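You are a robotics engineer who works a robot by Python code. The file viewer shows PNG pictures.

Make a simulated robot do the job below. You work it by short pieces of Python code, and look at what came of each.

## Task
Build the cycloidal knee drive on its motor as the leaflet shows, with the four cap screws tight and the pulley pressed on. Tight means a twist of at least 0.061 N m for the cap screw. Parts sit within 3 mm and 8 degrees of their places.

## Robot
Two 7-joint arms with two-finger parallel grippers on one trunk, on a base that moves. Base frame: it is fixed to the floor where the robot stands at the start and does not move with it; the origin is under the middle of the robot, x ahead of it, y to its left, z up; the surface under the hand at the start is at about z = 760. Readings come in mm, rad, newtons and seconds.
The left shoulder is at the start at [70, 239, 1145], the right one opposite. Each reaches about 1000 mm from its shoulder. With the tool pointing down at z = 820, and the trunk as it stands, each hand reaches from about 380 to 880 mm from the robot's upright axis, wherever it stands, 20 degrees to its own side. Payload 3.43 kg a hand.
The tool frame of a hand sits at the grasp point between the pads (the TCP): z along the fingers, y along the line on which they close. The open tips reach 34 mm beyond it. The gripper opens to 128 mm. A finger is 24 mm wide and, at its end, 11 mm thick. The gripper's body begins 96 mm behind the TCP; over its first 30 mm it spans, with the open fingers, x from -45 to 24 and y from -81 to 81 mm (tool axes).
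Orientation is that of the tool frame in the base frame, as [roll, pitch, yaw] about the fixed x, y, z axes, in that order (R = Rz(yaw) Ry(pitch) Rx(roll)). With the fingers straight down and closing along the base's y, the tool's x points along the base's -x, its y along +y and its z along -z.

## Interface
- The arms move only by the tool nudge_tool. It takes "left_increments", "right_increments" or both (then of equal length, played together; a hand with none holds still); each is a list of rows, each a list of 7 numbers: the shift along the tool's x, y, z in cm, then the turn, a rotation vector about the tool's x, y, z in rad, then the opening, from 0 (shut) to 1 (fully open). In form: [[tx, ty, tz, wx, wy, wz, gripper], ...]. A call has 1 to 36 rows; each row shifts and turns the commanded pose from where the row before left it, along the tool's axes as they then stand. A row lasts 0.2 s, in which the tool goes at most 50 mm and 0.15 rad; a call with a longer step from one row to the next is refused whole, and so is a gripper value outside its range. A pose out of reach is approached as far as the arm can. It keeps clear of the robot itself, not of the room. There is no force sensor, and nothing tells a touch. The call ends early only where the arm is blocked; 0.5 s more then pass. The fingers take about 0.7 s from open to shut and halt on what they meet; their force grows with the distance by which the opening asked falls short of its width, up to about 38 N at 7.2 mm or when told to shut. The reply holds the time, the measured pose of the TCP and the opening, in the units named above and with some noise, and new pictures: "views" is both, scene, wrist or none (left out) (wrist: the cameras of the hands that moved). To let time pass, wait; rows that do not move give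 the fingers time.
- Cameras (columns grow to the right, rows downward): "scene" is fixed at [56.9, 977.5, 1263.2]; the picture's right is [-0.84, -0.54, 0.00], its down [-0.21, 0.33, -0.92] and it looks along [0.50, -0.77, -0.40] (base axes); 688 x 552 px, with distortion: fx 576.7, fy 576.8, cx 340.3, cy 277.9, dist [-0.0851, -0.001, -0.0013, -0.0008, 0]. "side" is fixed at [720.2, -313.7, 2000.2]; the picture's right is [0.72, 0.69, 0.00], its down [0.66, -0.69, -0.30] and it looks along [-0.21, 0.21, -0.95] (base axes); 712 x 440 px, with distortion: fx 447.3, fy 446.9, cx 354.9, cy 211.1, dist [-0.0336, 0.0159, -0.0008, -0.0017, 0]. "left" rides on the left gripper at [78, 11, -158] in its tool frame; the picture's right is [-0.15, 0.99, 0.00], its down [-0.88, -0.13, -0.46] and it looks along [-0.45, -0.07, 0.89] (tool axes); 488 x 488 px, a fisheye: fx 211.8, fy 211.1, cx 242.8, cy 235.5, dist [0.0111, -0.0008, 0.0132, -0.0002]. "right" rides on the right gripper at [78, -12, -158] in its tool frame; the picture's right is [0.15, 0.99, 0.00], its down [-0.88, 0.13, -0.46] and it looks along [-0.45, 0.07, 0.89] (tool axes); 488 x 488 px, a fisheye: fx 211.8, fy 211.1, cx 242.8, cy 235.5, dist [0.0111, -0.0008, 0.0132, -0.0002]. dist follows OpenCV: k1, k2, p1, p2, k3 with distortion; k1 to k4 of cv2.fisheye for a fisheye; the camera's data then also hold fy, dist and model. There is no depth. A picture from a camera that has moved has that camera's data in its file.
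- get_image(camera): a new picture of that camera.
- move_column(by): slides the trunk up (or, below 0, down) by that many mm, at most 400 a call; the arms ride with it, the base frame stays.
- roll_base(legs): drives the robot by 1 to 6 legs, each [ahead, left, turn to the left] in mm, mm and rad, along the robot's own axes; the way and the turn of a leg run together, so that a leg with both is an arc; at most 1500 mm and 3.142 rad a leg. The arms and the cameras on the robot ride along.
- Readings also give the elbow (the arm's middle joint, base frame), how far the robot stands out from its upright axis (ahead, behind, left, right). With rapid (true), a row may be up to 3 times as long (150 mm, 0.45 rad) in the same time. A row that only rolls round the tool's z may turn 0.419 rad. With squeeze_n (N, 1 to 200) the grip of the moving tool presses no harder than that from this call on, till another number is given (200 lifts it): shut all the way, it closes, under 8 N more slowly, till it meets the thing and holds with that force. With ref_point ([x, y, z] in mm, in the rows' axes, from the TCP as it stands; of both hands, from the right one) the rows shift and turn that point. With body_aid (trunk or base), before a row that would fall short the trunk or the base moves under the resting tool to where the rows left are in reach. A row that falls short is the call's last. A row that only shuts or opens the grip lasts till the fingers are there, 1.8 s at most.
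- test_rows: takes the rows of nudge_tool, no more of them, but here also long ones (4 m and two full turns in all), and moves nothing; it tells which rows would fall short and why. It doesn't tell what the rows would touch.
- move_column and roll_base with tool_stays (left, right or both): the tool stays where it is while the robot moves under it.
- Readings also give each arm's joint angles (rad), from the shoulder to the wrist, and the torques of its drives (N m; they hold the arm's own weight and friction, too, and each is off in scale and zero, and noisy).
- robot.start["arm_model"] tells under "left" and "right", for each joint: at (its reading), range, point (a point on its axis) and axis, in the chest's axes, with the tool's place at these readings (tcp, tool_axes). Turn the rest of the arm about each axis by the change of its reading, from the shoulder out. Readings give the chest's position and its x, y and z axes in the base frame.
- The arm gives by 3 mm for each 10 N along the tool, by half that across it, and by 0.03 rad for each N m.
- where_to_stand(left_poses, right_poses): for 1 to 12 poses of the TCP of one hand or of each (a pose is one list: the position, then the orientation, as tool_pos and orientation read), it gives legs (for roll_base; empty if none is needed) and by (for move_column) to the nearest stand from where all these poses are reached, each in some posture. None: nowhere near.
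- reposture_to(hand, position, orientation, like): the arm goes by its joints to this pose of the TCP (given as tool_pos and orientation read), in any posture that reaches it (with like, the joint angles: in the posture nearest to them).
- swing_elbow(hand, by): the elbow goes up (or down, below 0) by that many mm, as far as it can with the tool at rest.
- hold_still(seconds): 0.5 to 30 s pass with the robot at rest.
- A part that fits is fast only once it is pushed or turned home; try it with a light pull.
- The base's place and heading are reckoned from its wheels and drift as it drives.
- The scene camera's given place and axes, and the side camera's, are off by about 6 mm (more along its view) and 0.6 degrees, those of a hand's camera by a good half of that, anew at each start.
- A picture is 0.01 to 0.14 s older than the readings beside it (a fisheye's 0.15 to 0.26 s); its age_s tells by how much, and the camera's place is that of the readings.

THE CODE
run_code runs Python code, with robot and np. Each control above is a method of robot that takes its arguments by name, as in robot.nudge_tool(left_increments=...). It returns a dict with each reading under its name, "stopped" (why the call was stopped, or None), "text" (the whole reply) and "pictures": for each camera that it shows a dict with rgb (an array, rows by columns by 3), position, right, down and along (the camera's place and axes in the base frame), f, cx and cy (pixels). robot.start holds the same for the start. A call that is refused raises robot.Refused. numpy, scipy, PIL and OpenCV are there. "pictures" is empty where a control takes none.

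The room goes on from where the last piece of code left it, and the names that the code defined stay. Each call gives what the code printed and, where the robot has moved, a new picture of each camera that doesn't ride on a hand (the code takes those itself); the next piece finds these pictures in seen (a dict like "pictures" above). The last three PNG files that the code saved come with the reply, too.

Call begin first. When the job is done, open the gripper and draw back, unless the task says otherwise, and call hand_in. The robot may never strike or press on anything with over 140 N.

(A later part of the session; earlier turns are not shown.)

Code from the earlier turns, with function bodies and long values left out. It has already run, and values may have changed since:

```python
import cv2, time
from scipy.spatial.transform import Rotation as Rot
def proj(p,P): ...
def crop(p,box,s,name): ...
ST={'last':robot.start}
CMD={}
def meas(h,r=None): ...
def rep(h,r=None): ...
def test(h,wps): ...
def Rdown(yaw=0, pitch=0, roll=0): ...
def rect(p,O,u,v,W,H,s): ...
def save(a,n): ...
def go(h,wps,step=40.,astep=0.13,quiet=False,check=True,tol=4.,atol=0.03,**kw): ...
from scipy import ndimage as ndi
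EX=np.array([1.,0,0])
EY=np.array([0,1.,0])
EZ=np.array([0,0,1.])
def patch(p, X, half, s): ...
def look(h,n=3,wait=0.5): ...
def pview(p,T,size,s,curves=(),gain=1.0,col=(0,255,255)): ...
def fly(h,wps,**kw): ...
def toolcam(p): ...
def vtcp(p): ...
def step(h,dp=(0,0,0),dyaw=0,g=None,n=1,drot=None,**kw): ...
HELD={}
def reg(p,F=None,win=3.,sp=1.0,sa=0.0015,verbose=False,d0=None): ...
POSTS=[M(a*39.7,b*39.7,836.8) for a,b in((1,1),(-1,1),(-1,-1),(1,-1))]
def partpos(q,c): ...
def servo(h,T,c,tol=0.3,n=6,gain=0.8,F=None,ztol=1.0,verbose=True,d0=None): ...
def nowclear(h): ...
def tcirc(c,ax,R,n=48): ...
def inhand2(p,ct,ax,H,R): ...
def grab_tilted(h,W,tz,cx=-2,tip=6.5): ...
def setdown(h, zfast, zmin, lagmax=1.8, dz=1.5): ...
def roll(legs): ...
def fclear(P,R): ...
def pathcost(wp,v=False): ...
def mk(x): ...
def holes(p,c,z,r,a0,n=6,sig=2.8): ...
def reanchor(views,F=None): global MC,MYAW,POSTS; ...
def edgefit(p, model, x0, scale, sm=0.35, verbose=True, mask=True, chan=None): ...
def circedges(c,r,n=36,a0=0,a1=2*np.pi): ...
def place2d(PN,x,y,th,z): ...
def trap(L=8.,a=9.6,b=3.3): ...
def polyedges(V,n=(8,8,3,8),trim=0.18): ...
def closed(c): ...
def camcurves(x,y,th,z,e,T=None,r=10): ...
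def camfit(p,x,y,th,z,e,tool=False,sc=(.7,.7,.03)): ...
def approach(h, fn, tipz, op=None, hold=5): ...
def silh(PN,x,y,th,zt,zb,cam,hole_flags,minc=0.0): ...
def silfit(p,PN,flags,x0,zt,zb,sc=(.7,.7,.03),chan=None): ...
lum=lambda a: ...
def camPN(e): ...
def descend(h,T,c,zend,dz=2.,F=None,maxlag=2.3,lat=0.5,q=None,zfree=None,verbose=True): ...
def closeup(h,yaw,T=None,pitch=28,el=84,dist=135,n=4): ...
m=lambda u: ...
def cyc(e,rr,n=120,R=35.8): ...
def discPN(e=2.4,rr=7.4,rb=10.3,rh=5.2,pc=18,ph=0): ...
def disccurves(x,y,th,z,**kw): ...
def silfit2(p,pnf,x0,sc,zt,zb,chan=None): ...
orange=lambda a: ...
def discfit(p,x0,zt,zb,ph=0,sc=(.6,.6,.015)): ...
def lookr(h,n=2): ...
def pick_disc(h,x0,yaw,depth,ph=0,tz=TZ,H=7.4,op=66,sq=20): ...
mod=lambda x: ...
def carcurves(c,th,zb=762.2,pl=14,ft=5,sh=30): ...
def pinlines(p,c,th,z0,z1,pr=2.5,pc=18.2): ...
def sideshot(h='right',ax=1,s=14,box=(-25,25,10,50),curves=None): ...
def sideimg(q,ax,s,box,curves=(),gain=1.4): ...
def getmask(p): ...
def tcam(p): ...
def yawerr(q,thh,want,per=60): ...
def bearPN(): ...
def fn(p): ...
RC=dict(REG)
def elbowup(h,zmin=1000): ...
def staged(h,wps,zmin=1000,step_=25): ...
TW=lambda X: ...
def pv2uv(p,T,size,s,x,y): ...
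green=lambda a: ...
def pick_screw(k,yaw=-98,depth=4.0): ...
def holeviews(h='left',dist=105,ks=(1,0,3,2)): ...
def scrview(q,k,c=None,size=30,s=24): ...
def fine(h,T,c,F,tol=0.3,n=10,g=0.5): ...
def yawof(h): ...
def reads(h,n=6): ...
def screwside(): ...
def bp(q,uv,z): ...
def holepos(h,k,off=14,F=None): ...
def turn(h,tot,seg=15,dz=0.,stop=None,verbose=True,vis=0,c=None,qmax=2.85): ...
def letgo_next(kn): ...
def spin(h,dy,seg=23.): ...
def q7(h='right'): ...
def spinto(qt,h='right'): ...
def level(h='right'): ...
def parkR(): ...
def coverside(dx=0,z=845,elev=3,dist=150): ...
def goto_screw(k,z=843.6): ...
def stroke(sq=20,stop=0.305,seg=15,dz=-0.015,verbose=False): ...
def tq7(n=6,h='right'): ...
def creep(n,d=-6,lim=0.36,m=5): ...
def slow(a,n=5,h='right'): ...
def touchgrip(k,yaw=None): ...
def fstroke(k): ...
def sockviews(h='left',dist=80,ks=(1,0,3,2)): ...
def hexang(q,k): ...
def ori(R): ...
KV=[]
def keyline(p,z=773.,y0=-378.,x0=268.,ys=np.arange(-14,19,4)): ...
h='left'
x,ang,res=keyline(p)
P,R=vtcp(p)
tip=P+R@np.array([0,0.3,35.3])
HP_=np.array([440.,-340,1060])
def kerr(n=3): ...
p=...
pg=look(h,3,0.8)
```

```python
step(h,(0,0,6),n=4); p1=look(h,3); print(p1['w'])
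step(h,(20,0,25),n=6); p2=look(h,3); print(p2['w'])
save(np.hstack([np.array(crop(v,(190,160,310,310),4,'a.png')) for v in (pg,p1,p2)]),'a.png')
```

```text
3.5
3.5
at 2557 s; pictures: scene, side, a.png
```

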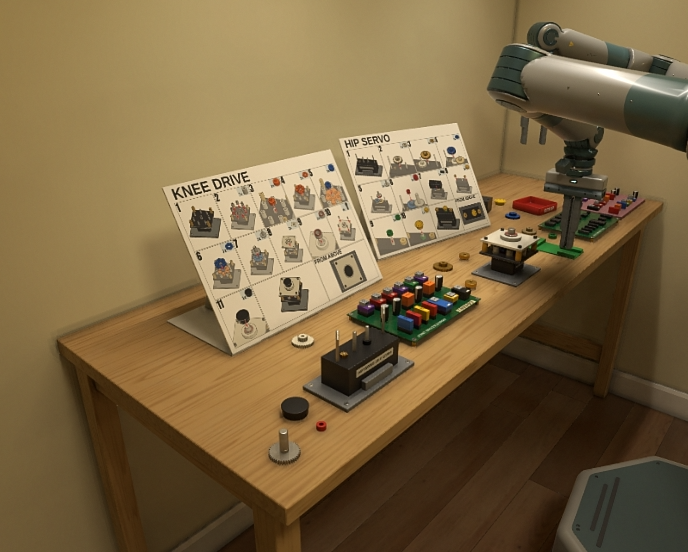

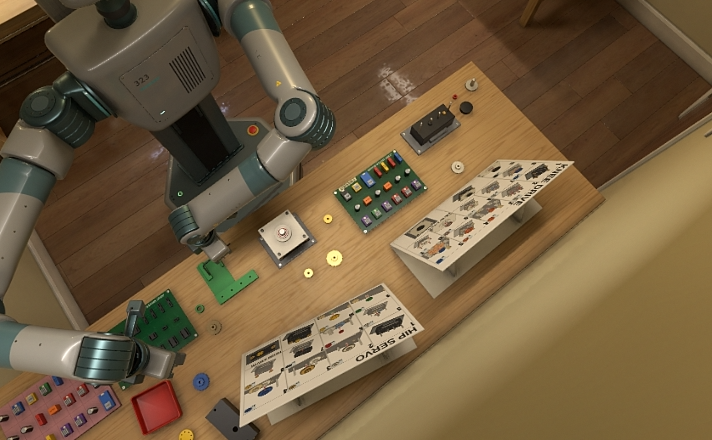

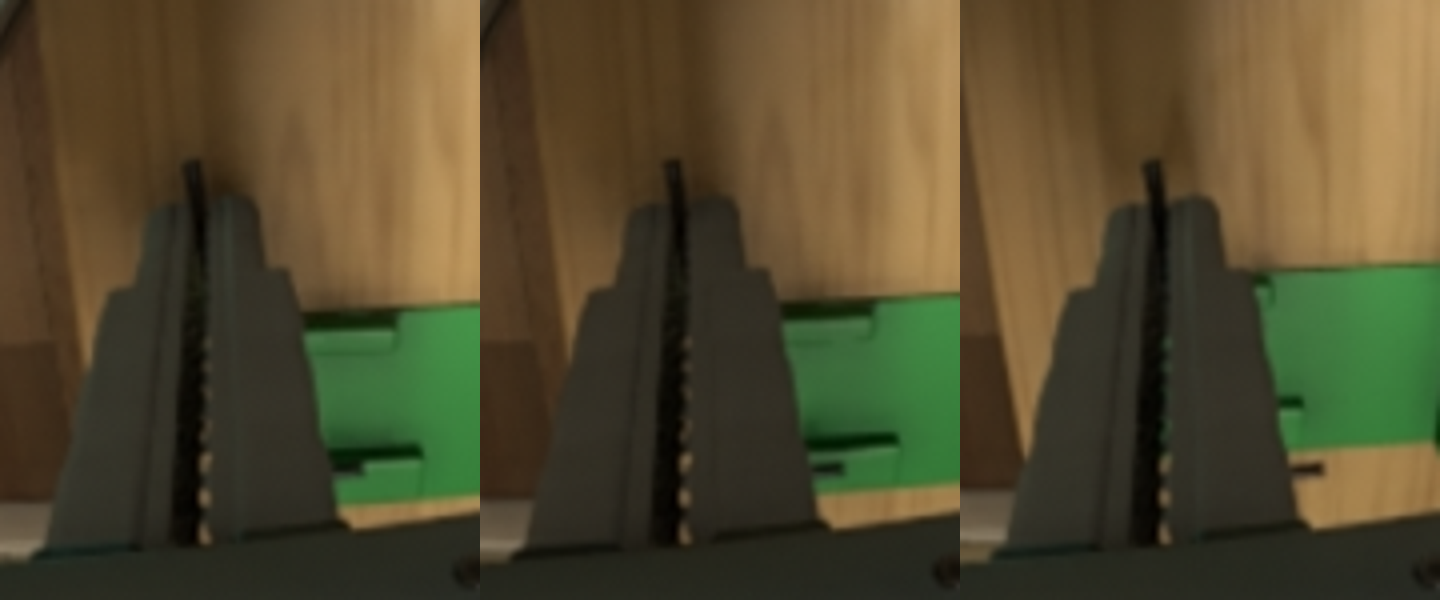

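```python
KG0=p2
RL=Rdown(-90,90); PL=np.array([440.,-323,992])
go(h,[((330,-378,900),None)],step=20,quiet=True,tol=6)
staged(h,[((400,-350,970),Rdown(-90,15)),(PL+[0,0,20],Rdown(-90,45)),(PL+[0,0,10],Rdown(-90,70)),(PL,RL)],zmin=1010,step_=20)
rep(h); print(ST['last']['left_elbow'],nowclear('left'))
pl=look('left',3); print(pl['w'])
Pt,Rt=vtcp(pl); KBw=Pt+Rt@np.array([-68,0,27.]); print('bend',KBw)
fly('right',[((450,-520,1140),Rdown(-30),0.5),((KBw[0],KBw[1]-60,1150),Rdown(0))])
pr=look('right',3)
save(np.hstack([np.array(crop(pl,(120,100,370,350),3,'a.png')),np.array(crop(pr,(120,100,370,350),3,'a.png'))]),'a.png')
```

```text
elbow 919.1 -> [309.2, 228.2, 1010.4]
left t 2566.7 pos [ 440.  -323.1  992.6] err [-0.  -0.1  0.6] aerr [0.002 0.003 0.005] w 3.5 q [1.204, 0.469, -1.475, 1.766, 2.834, -0.284, -1.599] 
[309.2, 228.2, 1010.4] {'wall': (352, 397), 'knee': (196, 206), 'hip': (205, 259)}
3.5
bend [ 438.773 -346.721 1061.325]
at 2571 s; pictures: scene, side, a.png
```

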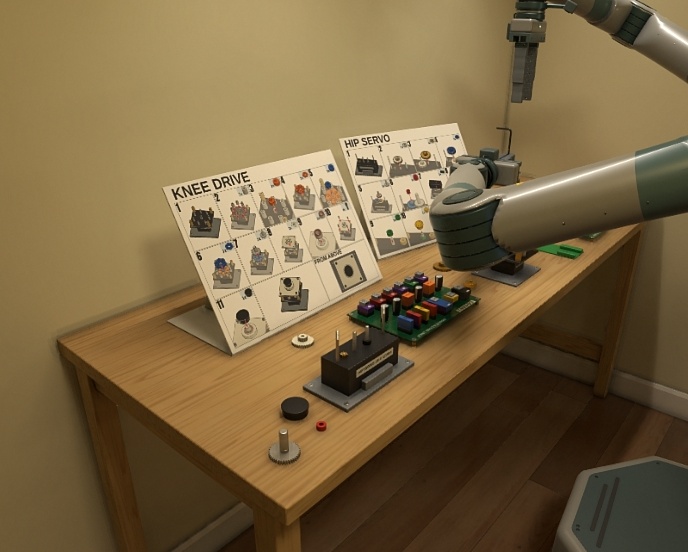

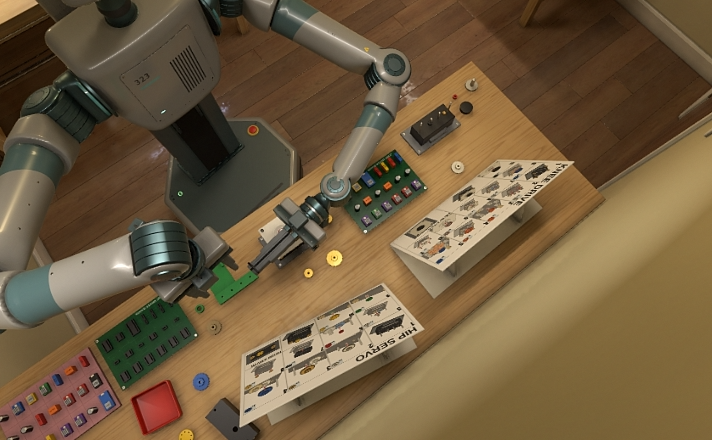

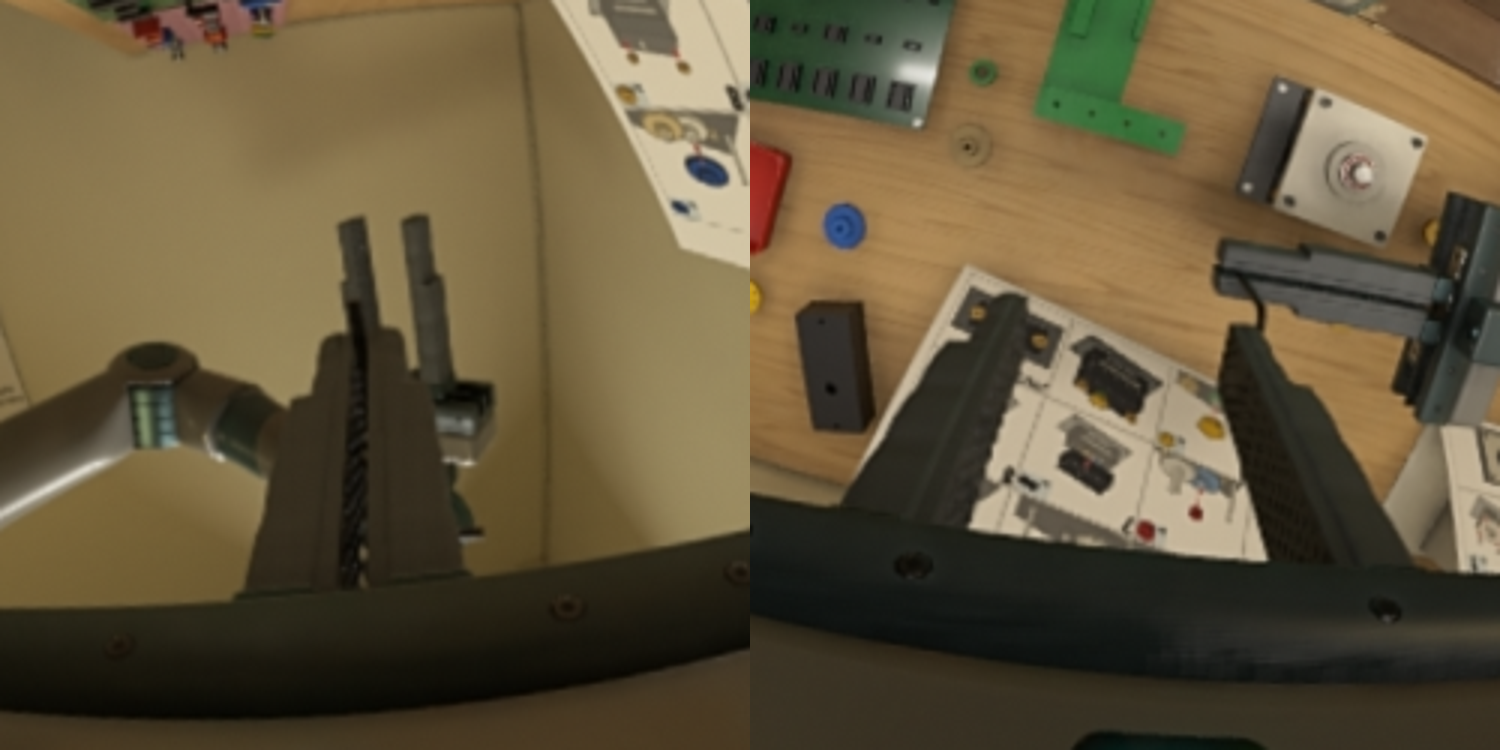

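```python
HVk=[]
for d,y in (((70,-70,1120),0),((80,0,1120),0),((15,-70,1120),-80),((15,0,1125),0)):
    if y==-80: fly('right',[((KBw[0]+60,KBw[1]-70,1135),Rdown(-30))])
    fly('right',[((KBw[0]+d[0],KBw[1]+d[1],d[2]),Rdown(y),0.5)]); HVk.append(look('right',4))
def keypts(B,d,s,L1=92.5,L2=34.,r=6.):
    a=np.linspace(0,np.pi/2,7); c=B+r*d+r*s
    return np.vstack([[B+d*t for t in np.linspace(L1,r,30)],[c-r*np.cos(x)*s-r*np.sin(x)*d for x in a],[B+s*t for t in np.linspace(r,L2,12)]])
K0=keypts(KBw,Rt[:,0],Rt[:,1])
save(np.hstack([pview(v,KBw+[8,0,-20],(70,90),5.5,[K0],1.8) for v in HVk]),'a.png')
save(np.hstack([pview(v,KBw+[8,0,-20],(70,90),5.5,[],1.8) for v in HVk]),'b.png')
```

```text
at 2582 s; pictures: scene, side, a.png, b.png
```

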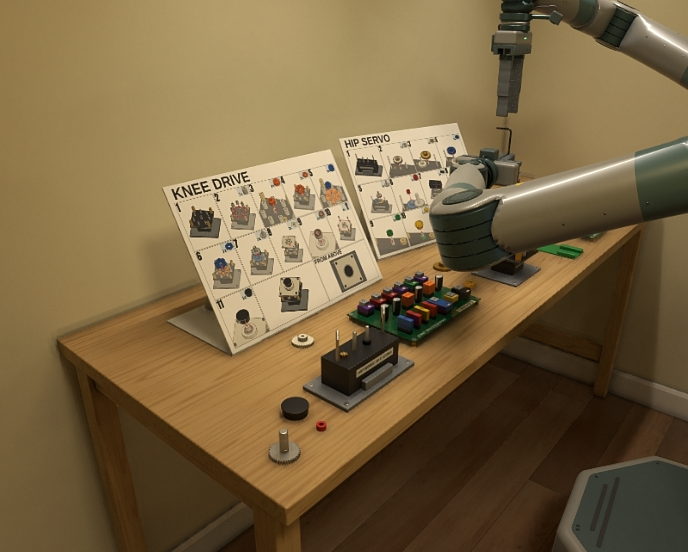

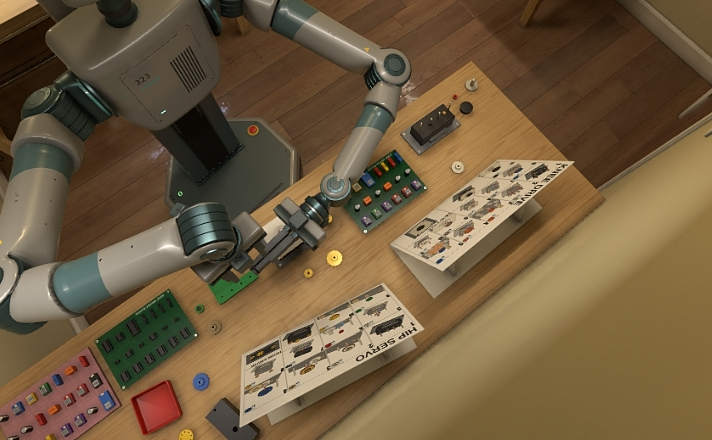

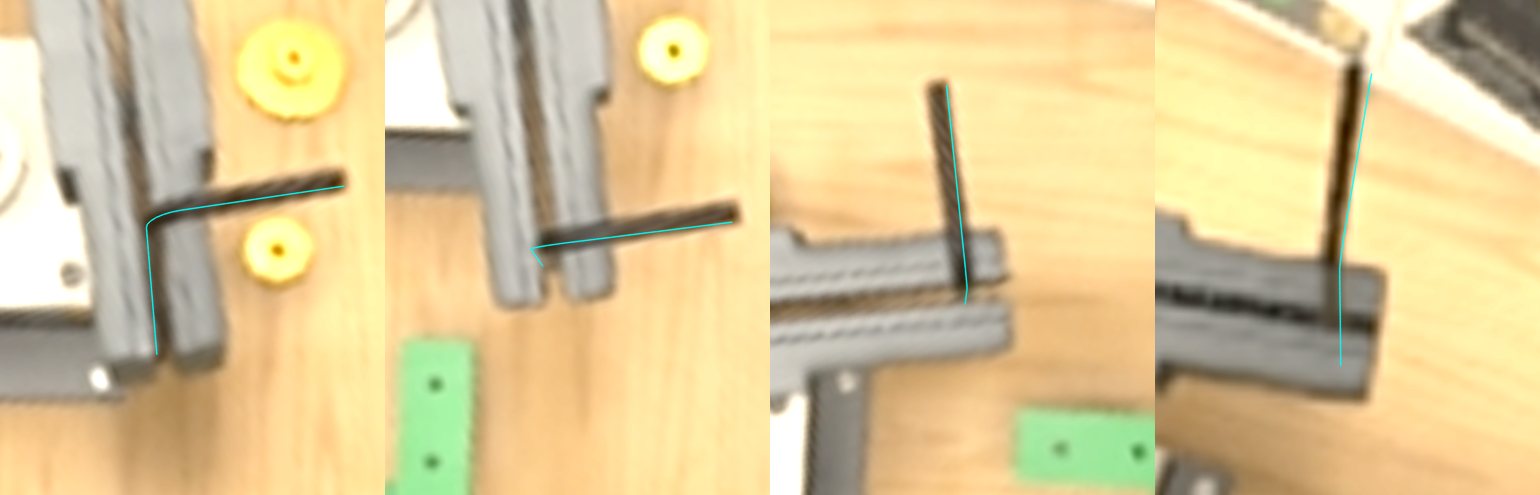

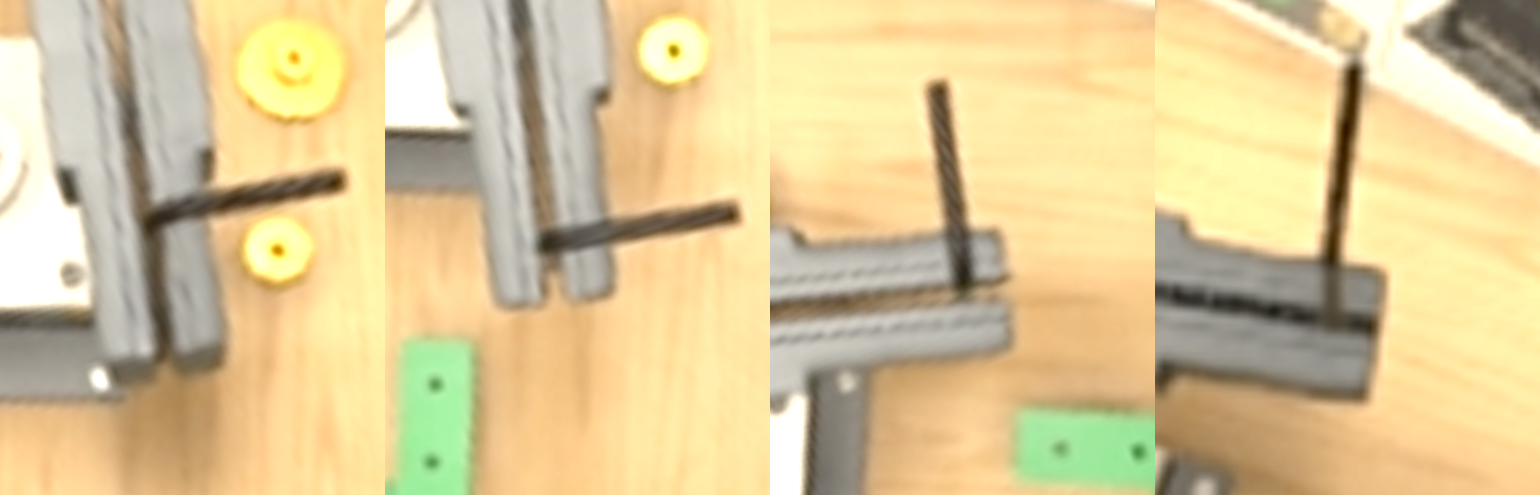

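```python
from scipy.optimize import minimize
def keyfit(views,B,d,s,free=(0,1,2,3),x0=None,per=False):
    G=[ndi.gaussian_filter(np.log(v['rgb'].astype(float).mean(2)+8),0.7) for v in views]
    def model(u):
        R=Rot.from_rotvec(d*u[3]/30+s*u[4]/60).as_matrix(); return B+u[:3],R@d,R@s
    def cost(z):
        u=np.zeros(5) if x0 is None else x0.copy(); u[list(free)]=z; b,dd,ss=model(u)
        K=np.vstack([[b+dd*t for t in np.linspace(6,45,10)],[b+ss*t for t in np.linspace(5,32,20)]]); c=0
        for v,g in zip(views,G):
            uv=proj(v,K); c+=ndi.map_coordinates(g,[uv[:,1],uv[:,0]],order=1).mean()
            e=proj(v,np.array([b+ss*t for t in (32,32.7,35.3,36)])); ee=ndi.map_coordinates(g,[e[:,1],e[:,0]],order=1); c+=0.15*(ee[:2].mean()-ee[2:].mean())
        return c
    z0=np.zeros(len(free)) if x0 is None else x0[list(free)]
    r=minimize(cost,z0,method='Nelder-Mead',options=dict(initial_simplex=np.vstack([z0,z0+np.eye(len(free))*1.2]),xatol=.02,fatol=1e-4))
    u=np.zeros(5) if x0 is None else x0.copy(); u[list(free)]=r.x; return u,model(u)
u,(B1,d1,s1)=keyfit(HVk,KBw,Rt[:,0],Rt[:,1]); print(u,B1,d1,s1)
for v in HVk: print(keyfit([v],B1,d1,s1,free=(0,1))[0].round(1))
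yawk=np.degrees(np.arctan2(s1[1],s1[0])); print('yaw',yawk)
RR=np.c_[-s1,np.cross(d1,-s1),d1]; print(RR.round(3))
fly('right',[(CMD['right'][0],RR,0.22)])
p=look('right',2); P,R=vtcp(p); e=(B1-d1*38)-P; print(e); step('right',(e[0],e[1],0)); step('right',(0,0,e[2]),n=3)
p=look('right',3); u,(B2,_,_)=keyfit([p],B1,d1,s1,free=(0,1)); P,R=vtcp(p); print(u,'bend in tool',R.T@(B2-P))
save(np.hstack([pview(p,B1+[8,0,-20],(70,90),7,c,1.8) for c in ([],[keypts(B2,d1,s1)])]),'a.png')
```

```text
[ 1.788  1.35  -3.634 -0.677  0.   ] [ 440.561 -345.371 1057.691] [-0.003  0.002 -1.   ] [ 1.     0.025 -0.003]
[-0.7 -0.1  0.   0.   0. ]
[ 0.9 -0.3  0.   0.   0. ]
[ 0.3 -0.8  0.   0.   0. ]
[1.2 0.8 0.  0.  0. ]
yaw 1.4564465631017205
[[-1.    -0.025 -0.003]
 [-0.025  1.     0.002]
 [ 0.003  0.002 -1.   ]]
[-14.661   1.263 -32.444]
[ 1.017 -0.253  0.     0.     0.   ] bend in tool [-2.373  0.32  38.181]
at 2586 s; pictures: scene, side, a.png
```

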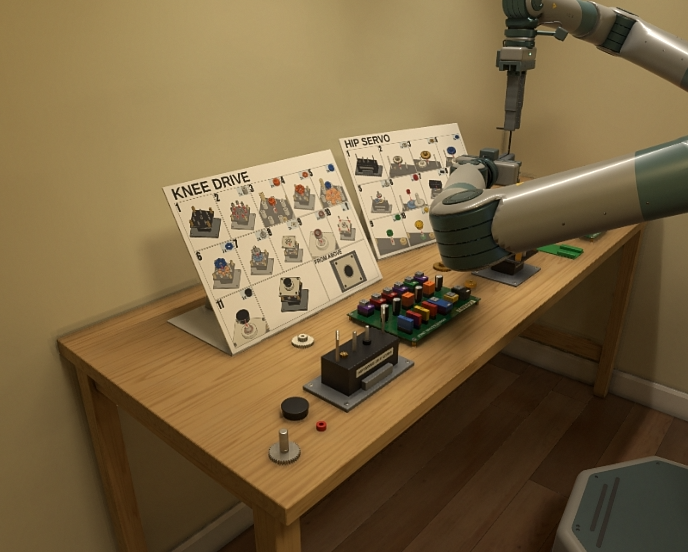

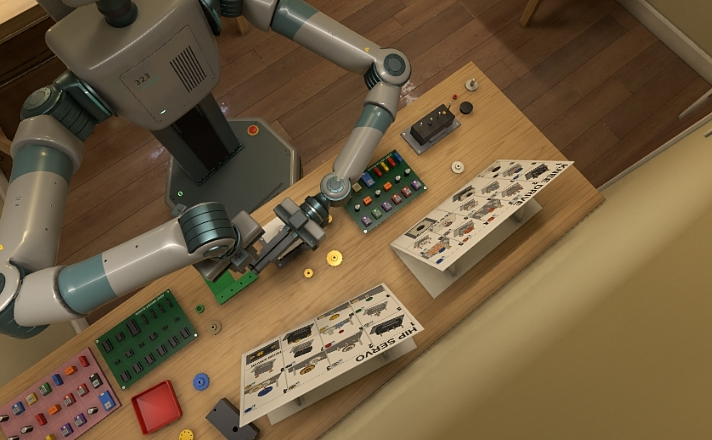

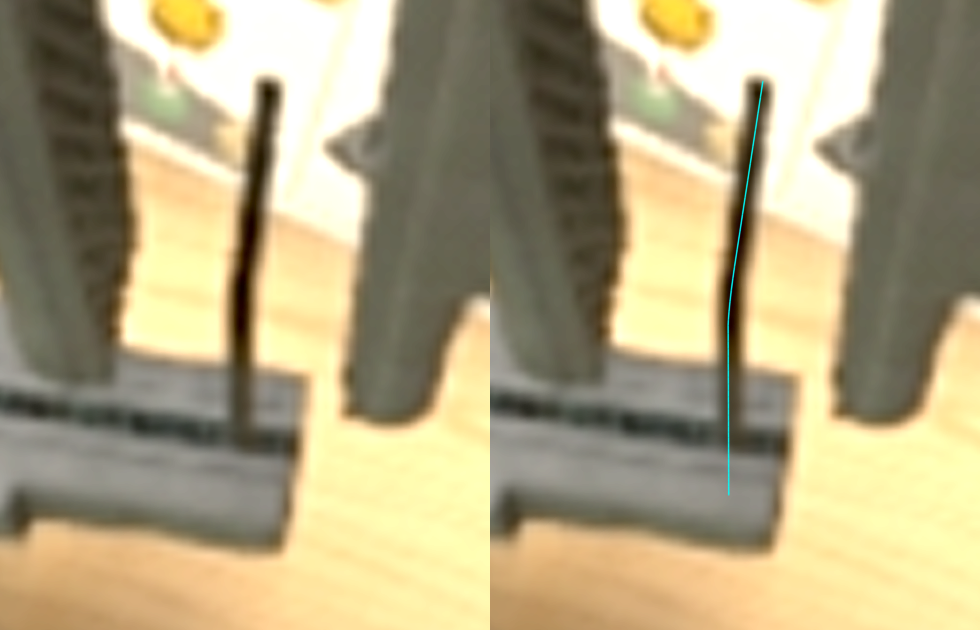

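```python
step('right',(1.5,0,-18),n=3,dyaw=0.7)
for zt_ in (3,3,3):
    p=look('right',3); u,(B2,d2,s2)=keyfit([p],B1,d1,s1,free=(0,1,3)); P,R=vtcp(p); b=R.T@(B2-P); print(u.round(1),'bend in tool',b.round(1),'s in tool',(R.T@s2).round(3))
    e=R@(b-np.array([0,0.1,zt_]))
    if np.abs(e[:2]).max()<0.7 and abs(e[2])<2: break
    step('right',e*[.7,.7,1],n=3)
pb=look('right',3)
step('right',g=0.07); step('right',g=0.0,squeeze_n=200); pa=look('right',3,0.8); print('w',pa['w'],ST['last']['left_grip_width'])
rep('right'); rep('left')
save(np.hstack([pview(v,B1+[8,0,-20],(70,90),7,[],1.8) for v in (pb,pa)]),'a.png')
```

```text
[ 1.8 -0.1  0.  -0.2  0. ] bend in tool [-1.1 -0.4 18.9] s in tool [-1.    -0.007 -0.003]
[ 2.3  1.1  0.  -1.   0. ] bend in tool [-0.4 -0.5  3.8] s in tool [-1.     0.023 -0.003]
w 3.6 3.5
right t 2591.6 pos [ 441.5 -345.3 1057.6] err [ 0.2  0.5 -1.1] aerr [-0.009  0.006  0.   ] w 3.6 q [1.88, 0.634, -1.595, 1.815, -1.288, 1.67, -1.99] 
left t 2591.6 pos [ 440.1 -320.5  991.1] err [ 0.1  2.5 -0.9] aerr [0.004 0.005 0.005] w 3.5 q [1.208, 0.469, -1.477, 1.766, 2.833, -0.283, -1.595]
at 2592 s; pictures: scene, side, a.png
```

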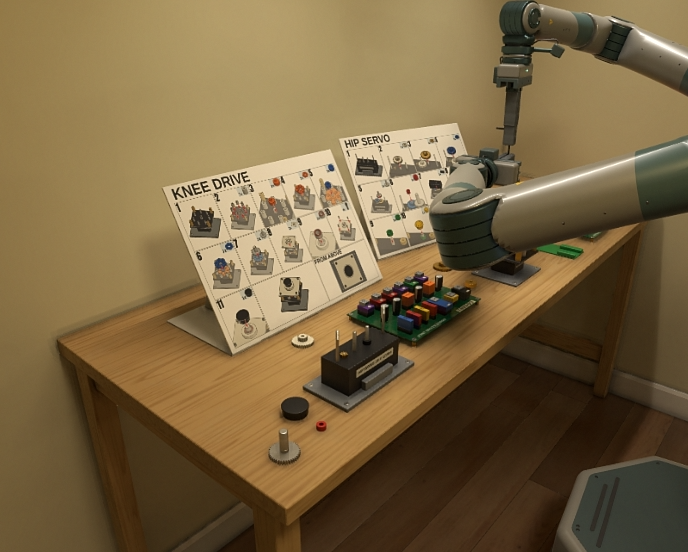

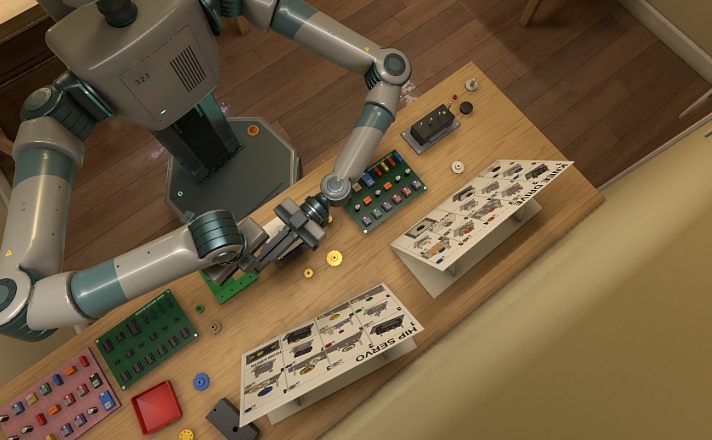

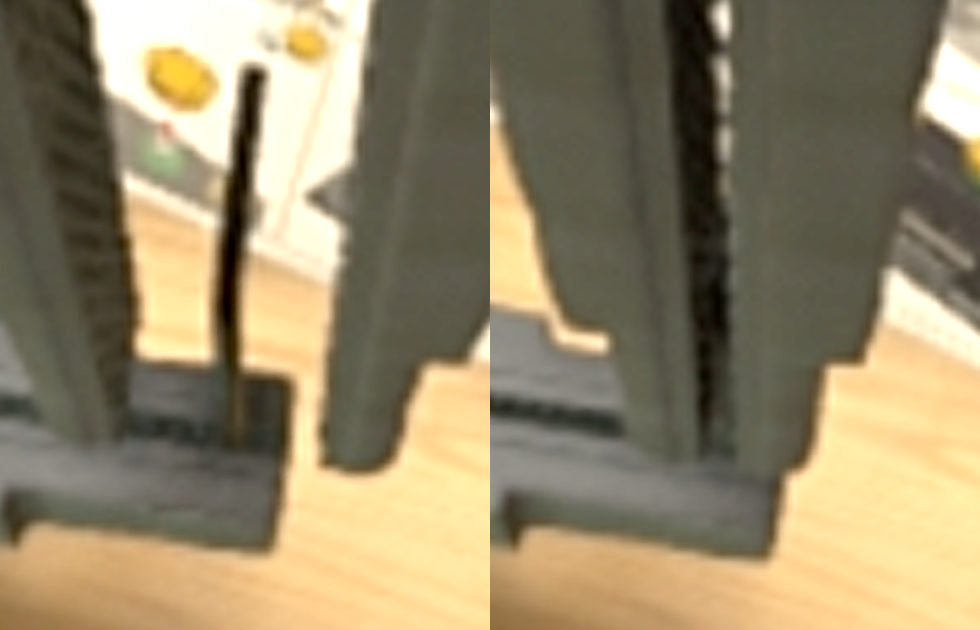

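```python
HO={'left':[CMD['left'][0].copy(),CMD['left'][1].copy(),meas('left')],'right':[CMD['right'][0].copy(),CMD['right'][1].copy(),meas('right')]}
step('left',g=0.1); step('left',g=1.0); step('left'); print(ST['last']['right_grip_width'])
go('left',[(CMD['left'][0]+[-10,-45,40],None)],step=15,quiet=True,tol=6)
def keyside():
    S2=sideshot('right'); y0=yawof('right')
    fly('right',[(None,Rdown(-90))]); S1=sideshot('right'); fly('right',[(None,Rdown(y0))]); return S1,S2
S1,S2=keyside(); print(ST['last']['right_grip_width'])
save(np.hstack([sideimg(S1,1,9,(-35,35,-5,105)),sideimg(S2,0,9,(-45,25,-5,105))]),'a.png')
```

```text
3.6
cam in tool [ -5.438 136.752 112.03 ]
cam in tool [137.094  -0.197 112.957]
3.6
at 2604 s; pictures: scene, side, a.png
```

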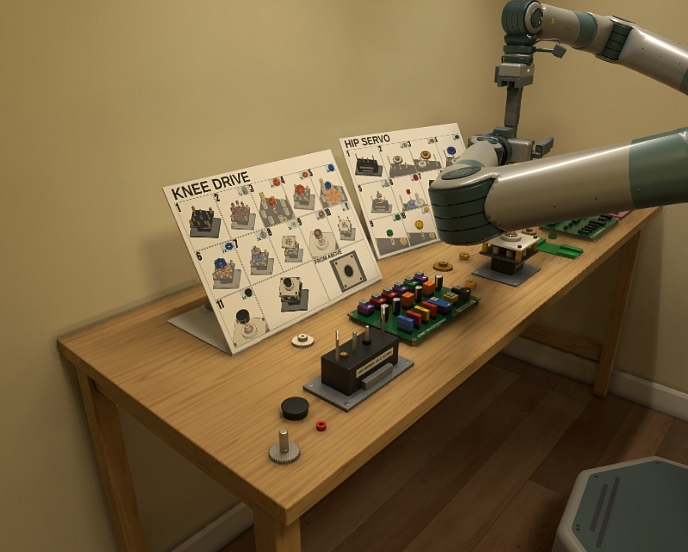

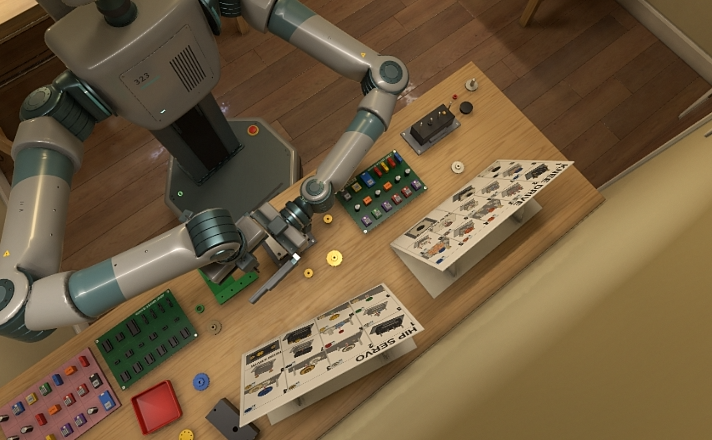

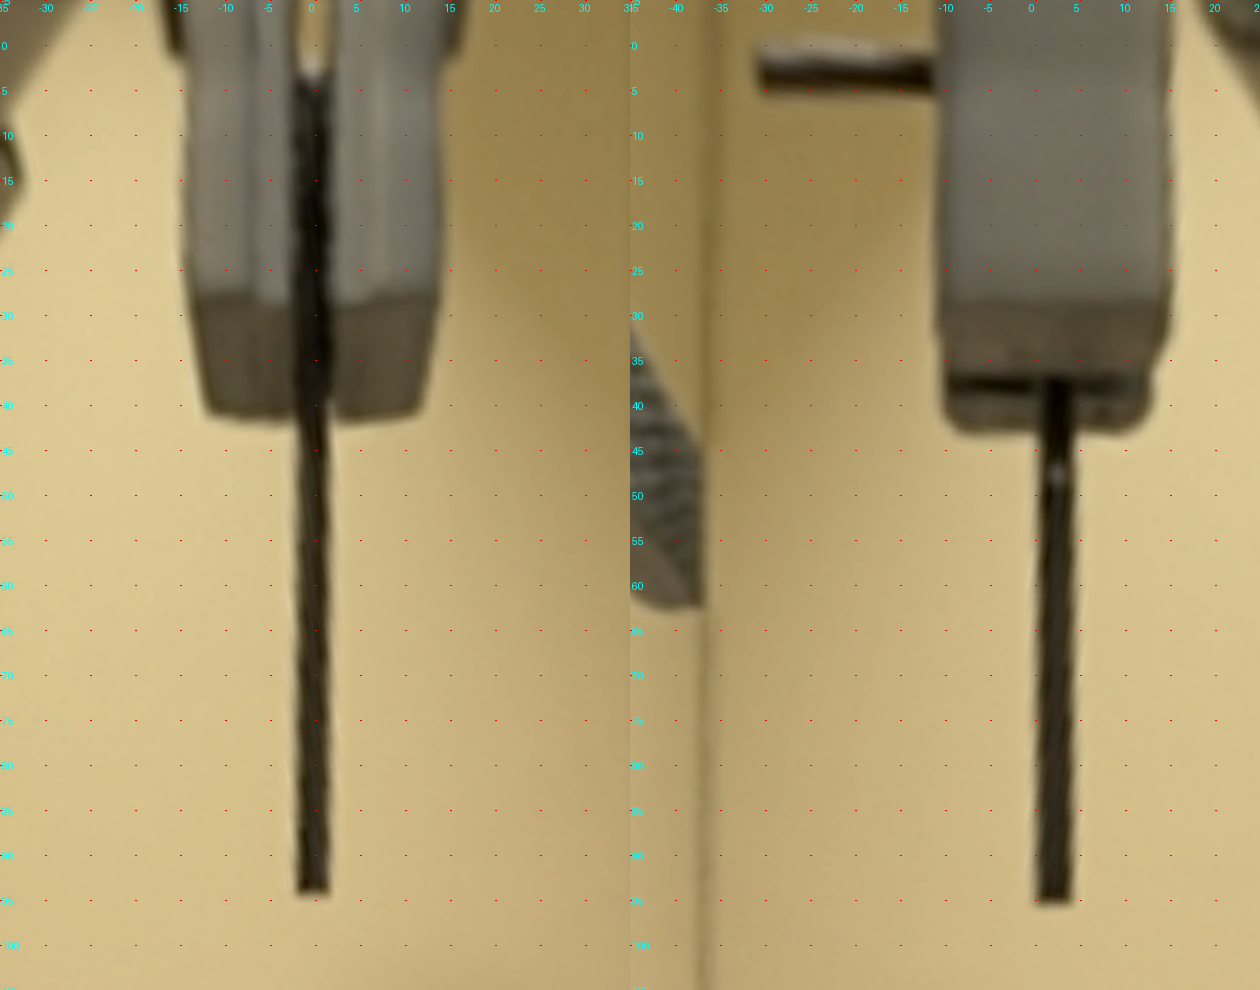

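```python
ck=np.array([0.8,0.15,94.4]); HELD['right']=[((0,0),3,0,95),((-20,0),15,0,6)]
PLv=CMD['left'][0].copy()
staged('left',[(PLv+[0,130,0],None),(PLv+[0,200,0],Rdown(-90,50)),((380,60,1000),Rdown(-70),0.6)],zmin=1010)
h='right'; k=3
T=np.array([POSTS[k][0],POSTS[k][1]-0.1,862.])
fly(h,[((400,-300,1020),Rdown(-40)),((T[0],T[1],990),Rdown(-70))]); go(h,[(T-Rdown(-70)@ck,None)],step=15,quiet=True,tol=6)
q,e=servo(h,T,ck,tol=0.7,n=3,F=RC)
p=look(h,5); q=reg(p,RC,verbose=True); print(vtcp(q)[1][:,2])
th=np.linspace(0,2*np.pi,30); ring=lambda X,r:np.array(X)+r*np.c_[np.cos(th),np.sin(th),0*th]
def keyview(q,k,size=30,s=20):
    X=np.array([POSTS[k][0],POSTS[k][1],847.]); Y=partpos(q,ck)
    return np.hstack([pview(q,X,size,s,(),1.5),pview(q,X,size,s,[ring(X,4),ring(Y,2.1)],1.5)])
save(keyview(q,k),'a.png'); crop(p,(120,100,370,350),4,'b.png')
```

```text
elbow 993.8 -> [276.6, 300.2, 1034.2]
 servo e [-2.78 -0.25 -1.82] d [ 1.1 -0.3 -1.9] nf 7 rms 0.23 tilt [7. 1.]
 servo e [-0.28 -1.02 -0.44] d [ 1.8 -0.5 -1. ] nf 7 rms 0.18 tilt [ 8. -0.]
 servo e [ 0.46 -0.35 -1.49] d [ 0.7  0.3 -1. ] nf 7 rms 0.18 tilt [ 8. -2.]
reg [ 0.658  0.248 -0.928] [0.503 0.925 0.396] rms 0.18 ['g1', 'g2', 'b1', 'g3', 'b2', 'm0', 'm1']
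[ 0.008 -0.002 -1.   ]
at 2622 s; pictures: scene, side, a.png, b.png
```

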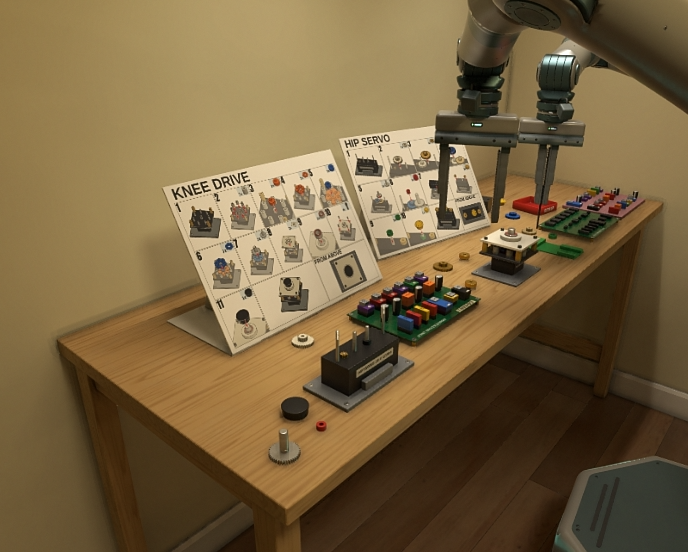

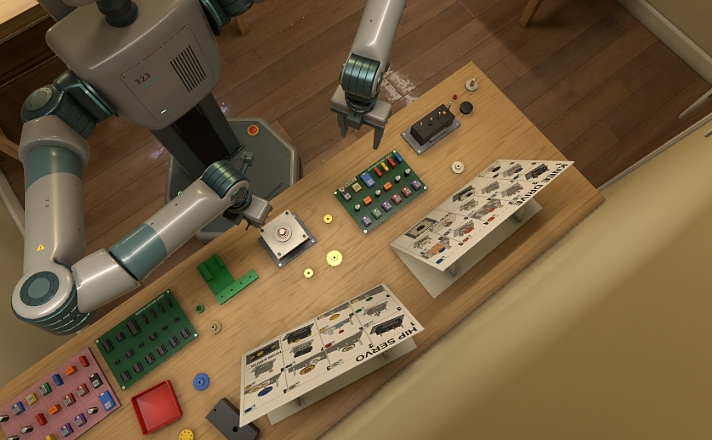

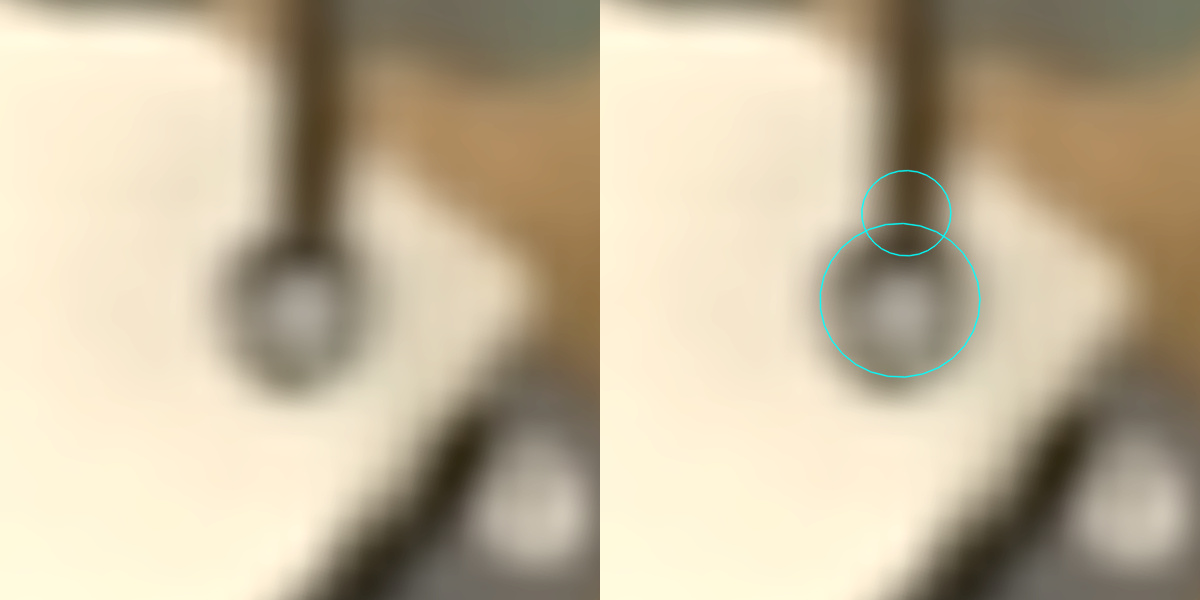

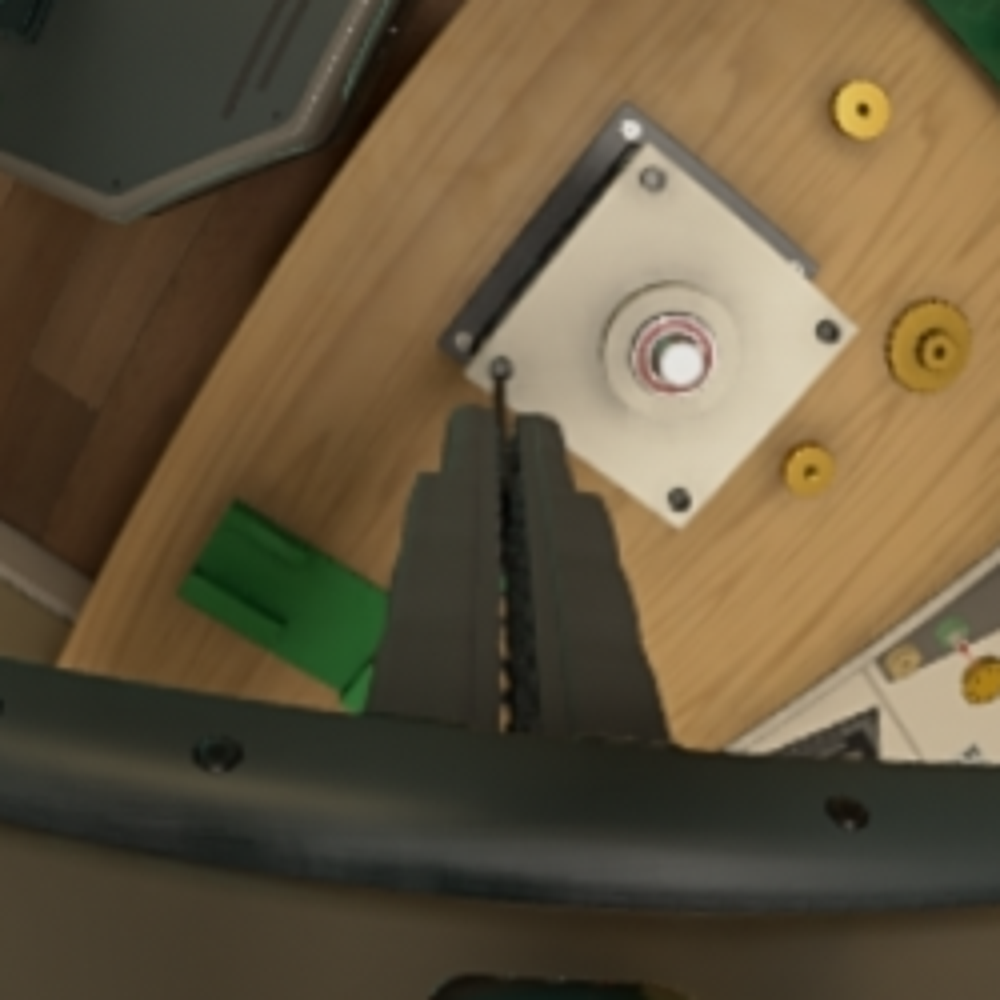

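```python
def tipfit(p,ck,verbose=True):
    q=toolcam(p); s=10; half=10
    a=rect(q,ck+np.array([half,-half,0]),EY,-EX,2*half,2*half,s).astype(float).mean(2)
    # rows: x from +half to -half ; cols: y
    ys=[]
    for x in (-1.,-2.5,-4):
        row=a[int((half-x)*s)-5:int((half-x)*s)+5].mean(0)[int(4.5*s):int(15.5*s)]; bg=np.linspace(row[:8].mean(),row[-8:].mean(),len(row)); w=np.clip(bg-row,0,None); w=np.clip(w-0.2*w.max(),0,None)
        ys.append((w*np.arange(len(w))).sum()/w.sum()/s+4.5-half+0.05)
    d=q['position']-ck; sl=-d[1]/-d[0]
    y=np.mean([yy-(x*sl) for yy,x in zip(ys,(-1.,-2.5,-4))])
    col=a[:,int((half+y-0.8)*s):int((half+y+0.8)*s)].mean(1); hi=col[int(2*s):int(4*s)].mean(); lo=col[int(11*s):int(13*s)].mean()
    i=np.argmax(col[int(4*s):]<(hi+lo)/2)+int(4*s); x=half-(i)/s-2.0
    if verbose: print('tip off',round(x,2),round(y,2),np.round(ys,2),hi.round(),lo.round())
    return np.array([x,y,0]),(np.clip(a,0,255)).astype(np.uint8)
def headpos(q,k):
    x,s=silfit(q,[circedges((0,0),4.0,24)],[0],[POSTS[k][0],POSTS[k][1],0],847,842,sc=(1.2,1.2,.01)); return x[:2]
uk=np.array([-0.008,0,1.]); uk/=np.linalg.norm(uk)
def plumb():
    q=reg(look(h,2,0.5),RC); z=vtcp(q)[1]@uk; rv=np.cross(z,-EZ); print('key tilt',(z[:2]*1e3).round(0))
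    R0=CMD[h][1]; R1=Rot.from_rotvec(rv).as_matrix()@R0; step(h,(R0-R1)@ck,drot=rv)
plumb()
step(h,(22,-4,0),n=2)
for i in range(3):
    p=look(h,5); q=reg(p,RC); o,im=tipfit(p,ck); print('head',(headpos(q,k)-POSTS[k][:2]).round(2))
save(np.hstack([keyview(q,k,30,10)[:,:,0],cv2.resize(im,(300,300))]),'a.png')
o=[slow(0.005,4)[0] for i in range(12)]; print('free',np.round(o,2),np.mean(o[2:]).round(3)); spin(h,np.degrees(0.24))
```

```text
key tilt [11. -9.]
tip off -0.8 -0.2 [-0.    0.24  0.34] 158.0 47.0
head [-0.56 -0.13]
tip off -0.8 -0.19 [0.03 0.25 0.3 ] 159.0 46.0
head [-0.43 -0.25]
tip off -0.8 -0.19 [0.03 0.26 0.31] 149.0 43.0
head [-0.45 -0.17]
free [0.26 0.25 0.27 0.27 0.26 0.24 0.25 0.19 0.24 0.24 0.27 0.26] 0.249
at 2638 s; pictures: scene, side, a.png
```

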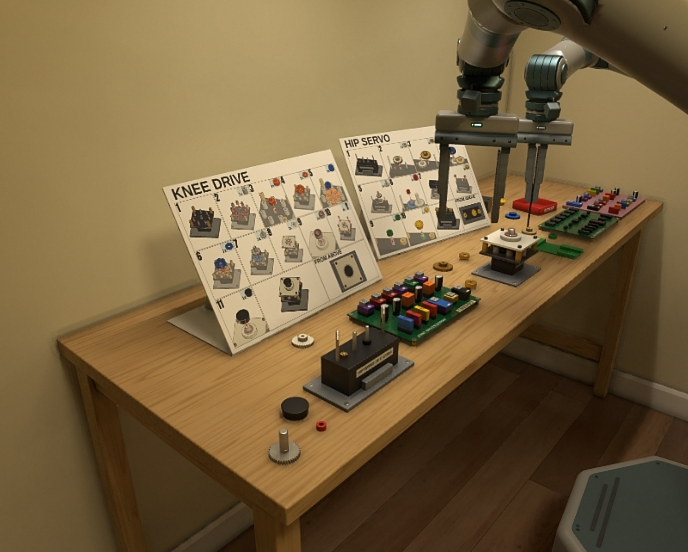

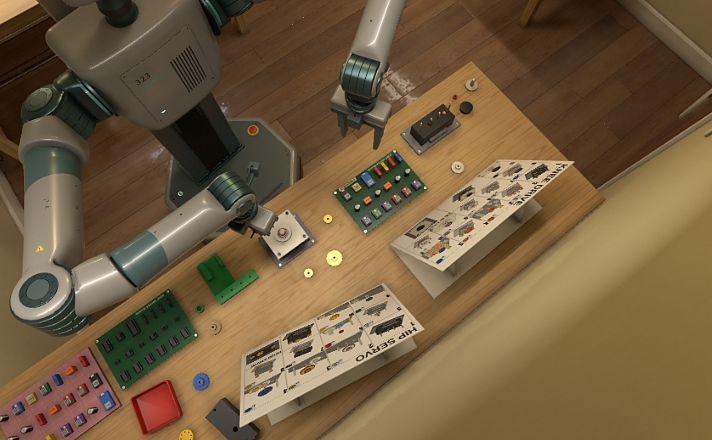

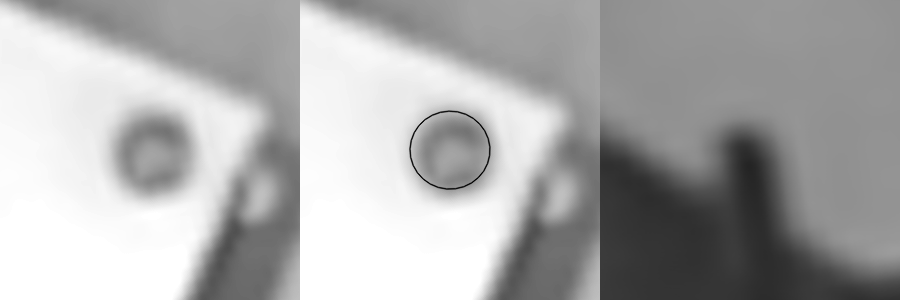

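```python
ck=np.array([0.4,-0.05,94.4])
HP3=POSTS[k][:2]+np.array([-0.45,-0.18])
T=np.array([HP3[0],HP3[1],850.])
q=reg(look(h,2,0.5),RC); e=T-partpos(q,ck); step(h,(e[0],e[1],0),n=2); step(h,(0,0,e[2]+2),n=2)
q,e=fine(h,T,ck,RC,tol=0.35,n=10)
X,q,bl=descend(h,T,ck,840,dz=1.0,F=RC,maxlag=2.0,lat=0.4,q=q,zfree=847.5)
print(X,bl); save(keyview(q,k),'a.png')
```

```text
e [-0.96  0.17 -1.99] 7
  e [ 0.37 -0.22 -0.09] 7
  e [ 0.27 -0.28  0.06] 7
  e [ 0.3  -0.24 -0.14] 7
  e [-0.58 -0.39  0.59] 7
  e [-0.65 -0.34  0.55] 7
  e [-0.18  0.07  0.72] 7
 z 848.8 lag 0.6 -1.3 e [1.  0.3] nf 7 tq [-0.   0.2  0.1 -0.3  0.   0.1 -0. ]
 z 848.8 lag 1.6 -0.2 e [0.9 0.3] nf 7 tq [-0.3  0.3 -0.1 -0.2  0.   0.   0. ]
 z 848.4 lag 2.1 0.0 e [0.4 0.7] nf 7 tq [-0.7 -0.5 -0.2 -0.4 -0.  -0.  -0. ]
 z 847.4 lag 2.1 -1.5 e [-0.3 -0.3] nf 7 tq [-0.6 -0.4 -0.4  0.4 -0.1 -0.1  0. ]
 z 845.5 lag 1.2 -2.0 e [-1.1 -1.3] nf 7 tq [-0.5  0.1 -0.5  0.5 -0.1 -0.1  0. ]
 z 844.8 lag 1.6 -1.0 e [-1.2 -1.2] nf 7 tq [-1.6  0.2 -0.7 -0.1 -0.   0.  -0. ]
 z 845.0 lag 2.7 0.0 e [-1.1 -1.1] nf 7 tq [-2.   0.3 -1.2 -0.3  0.   0.1 -0. ]
 z 844.9 lag 3.6 1.0 e [-1.2 -1.1] nf 7 tq [-3.1  0.  -1.8 -0.1 -0.1 -0.  -0. ]
[ 338.822 -267.967  844.889] True
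at 2650 s; pictures: scene, side, a.png
```

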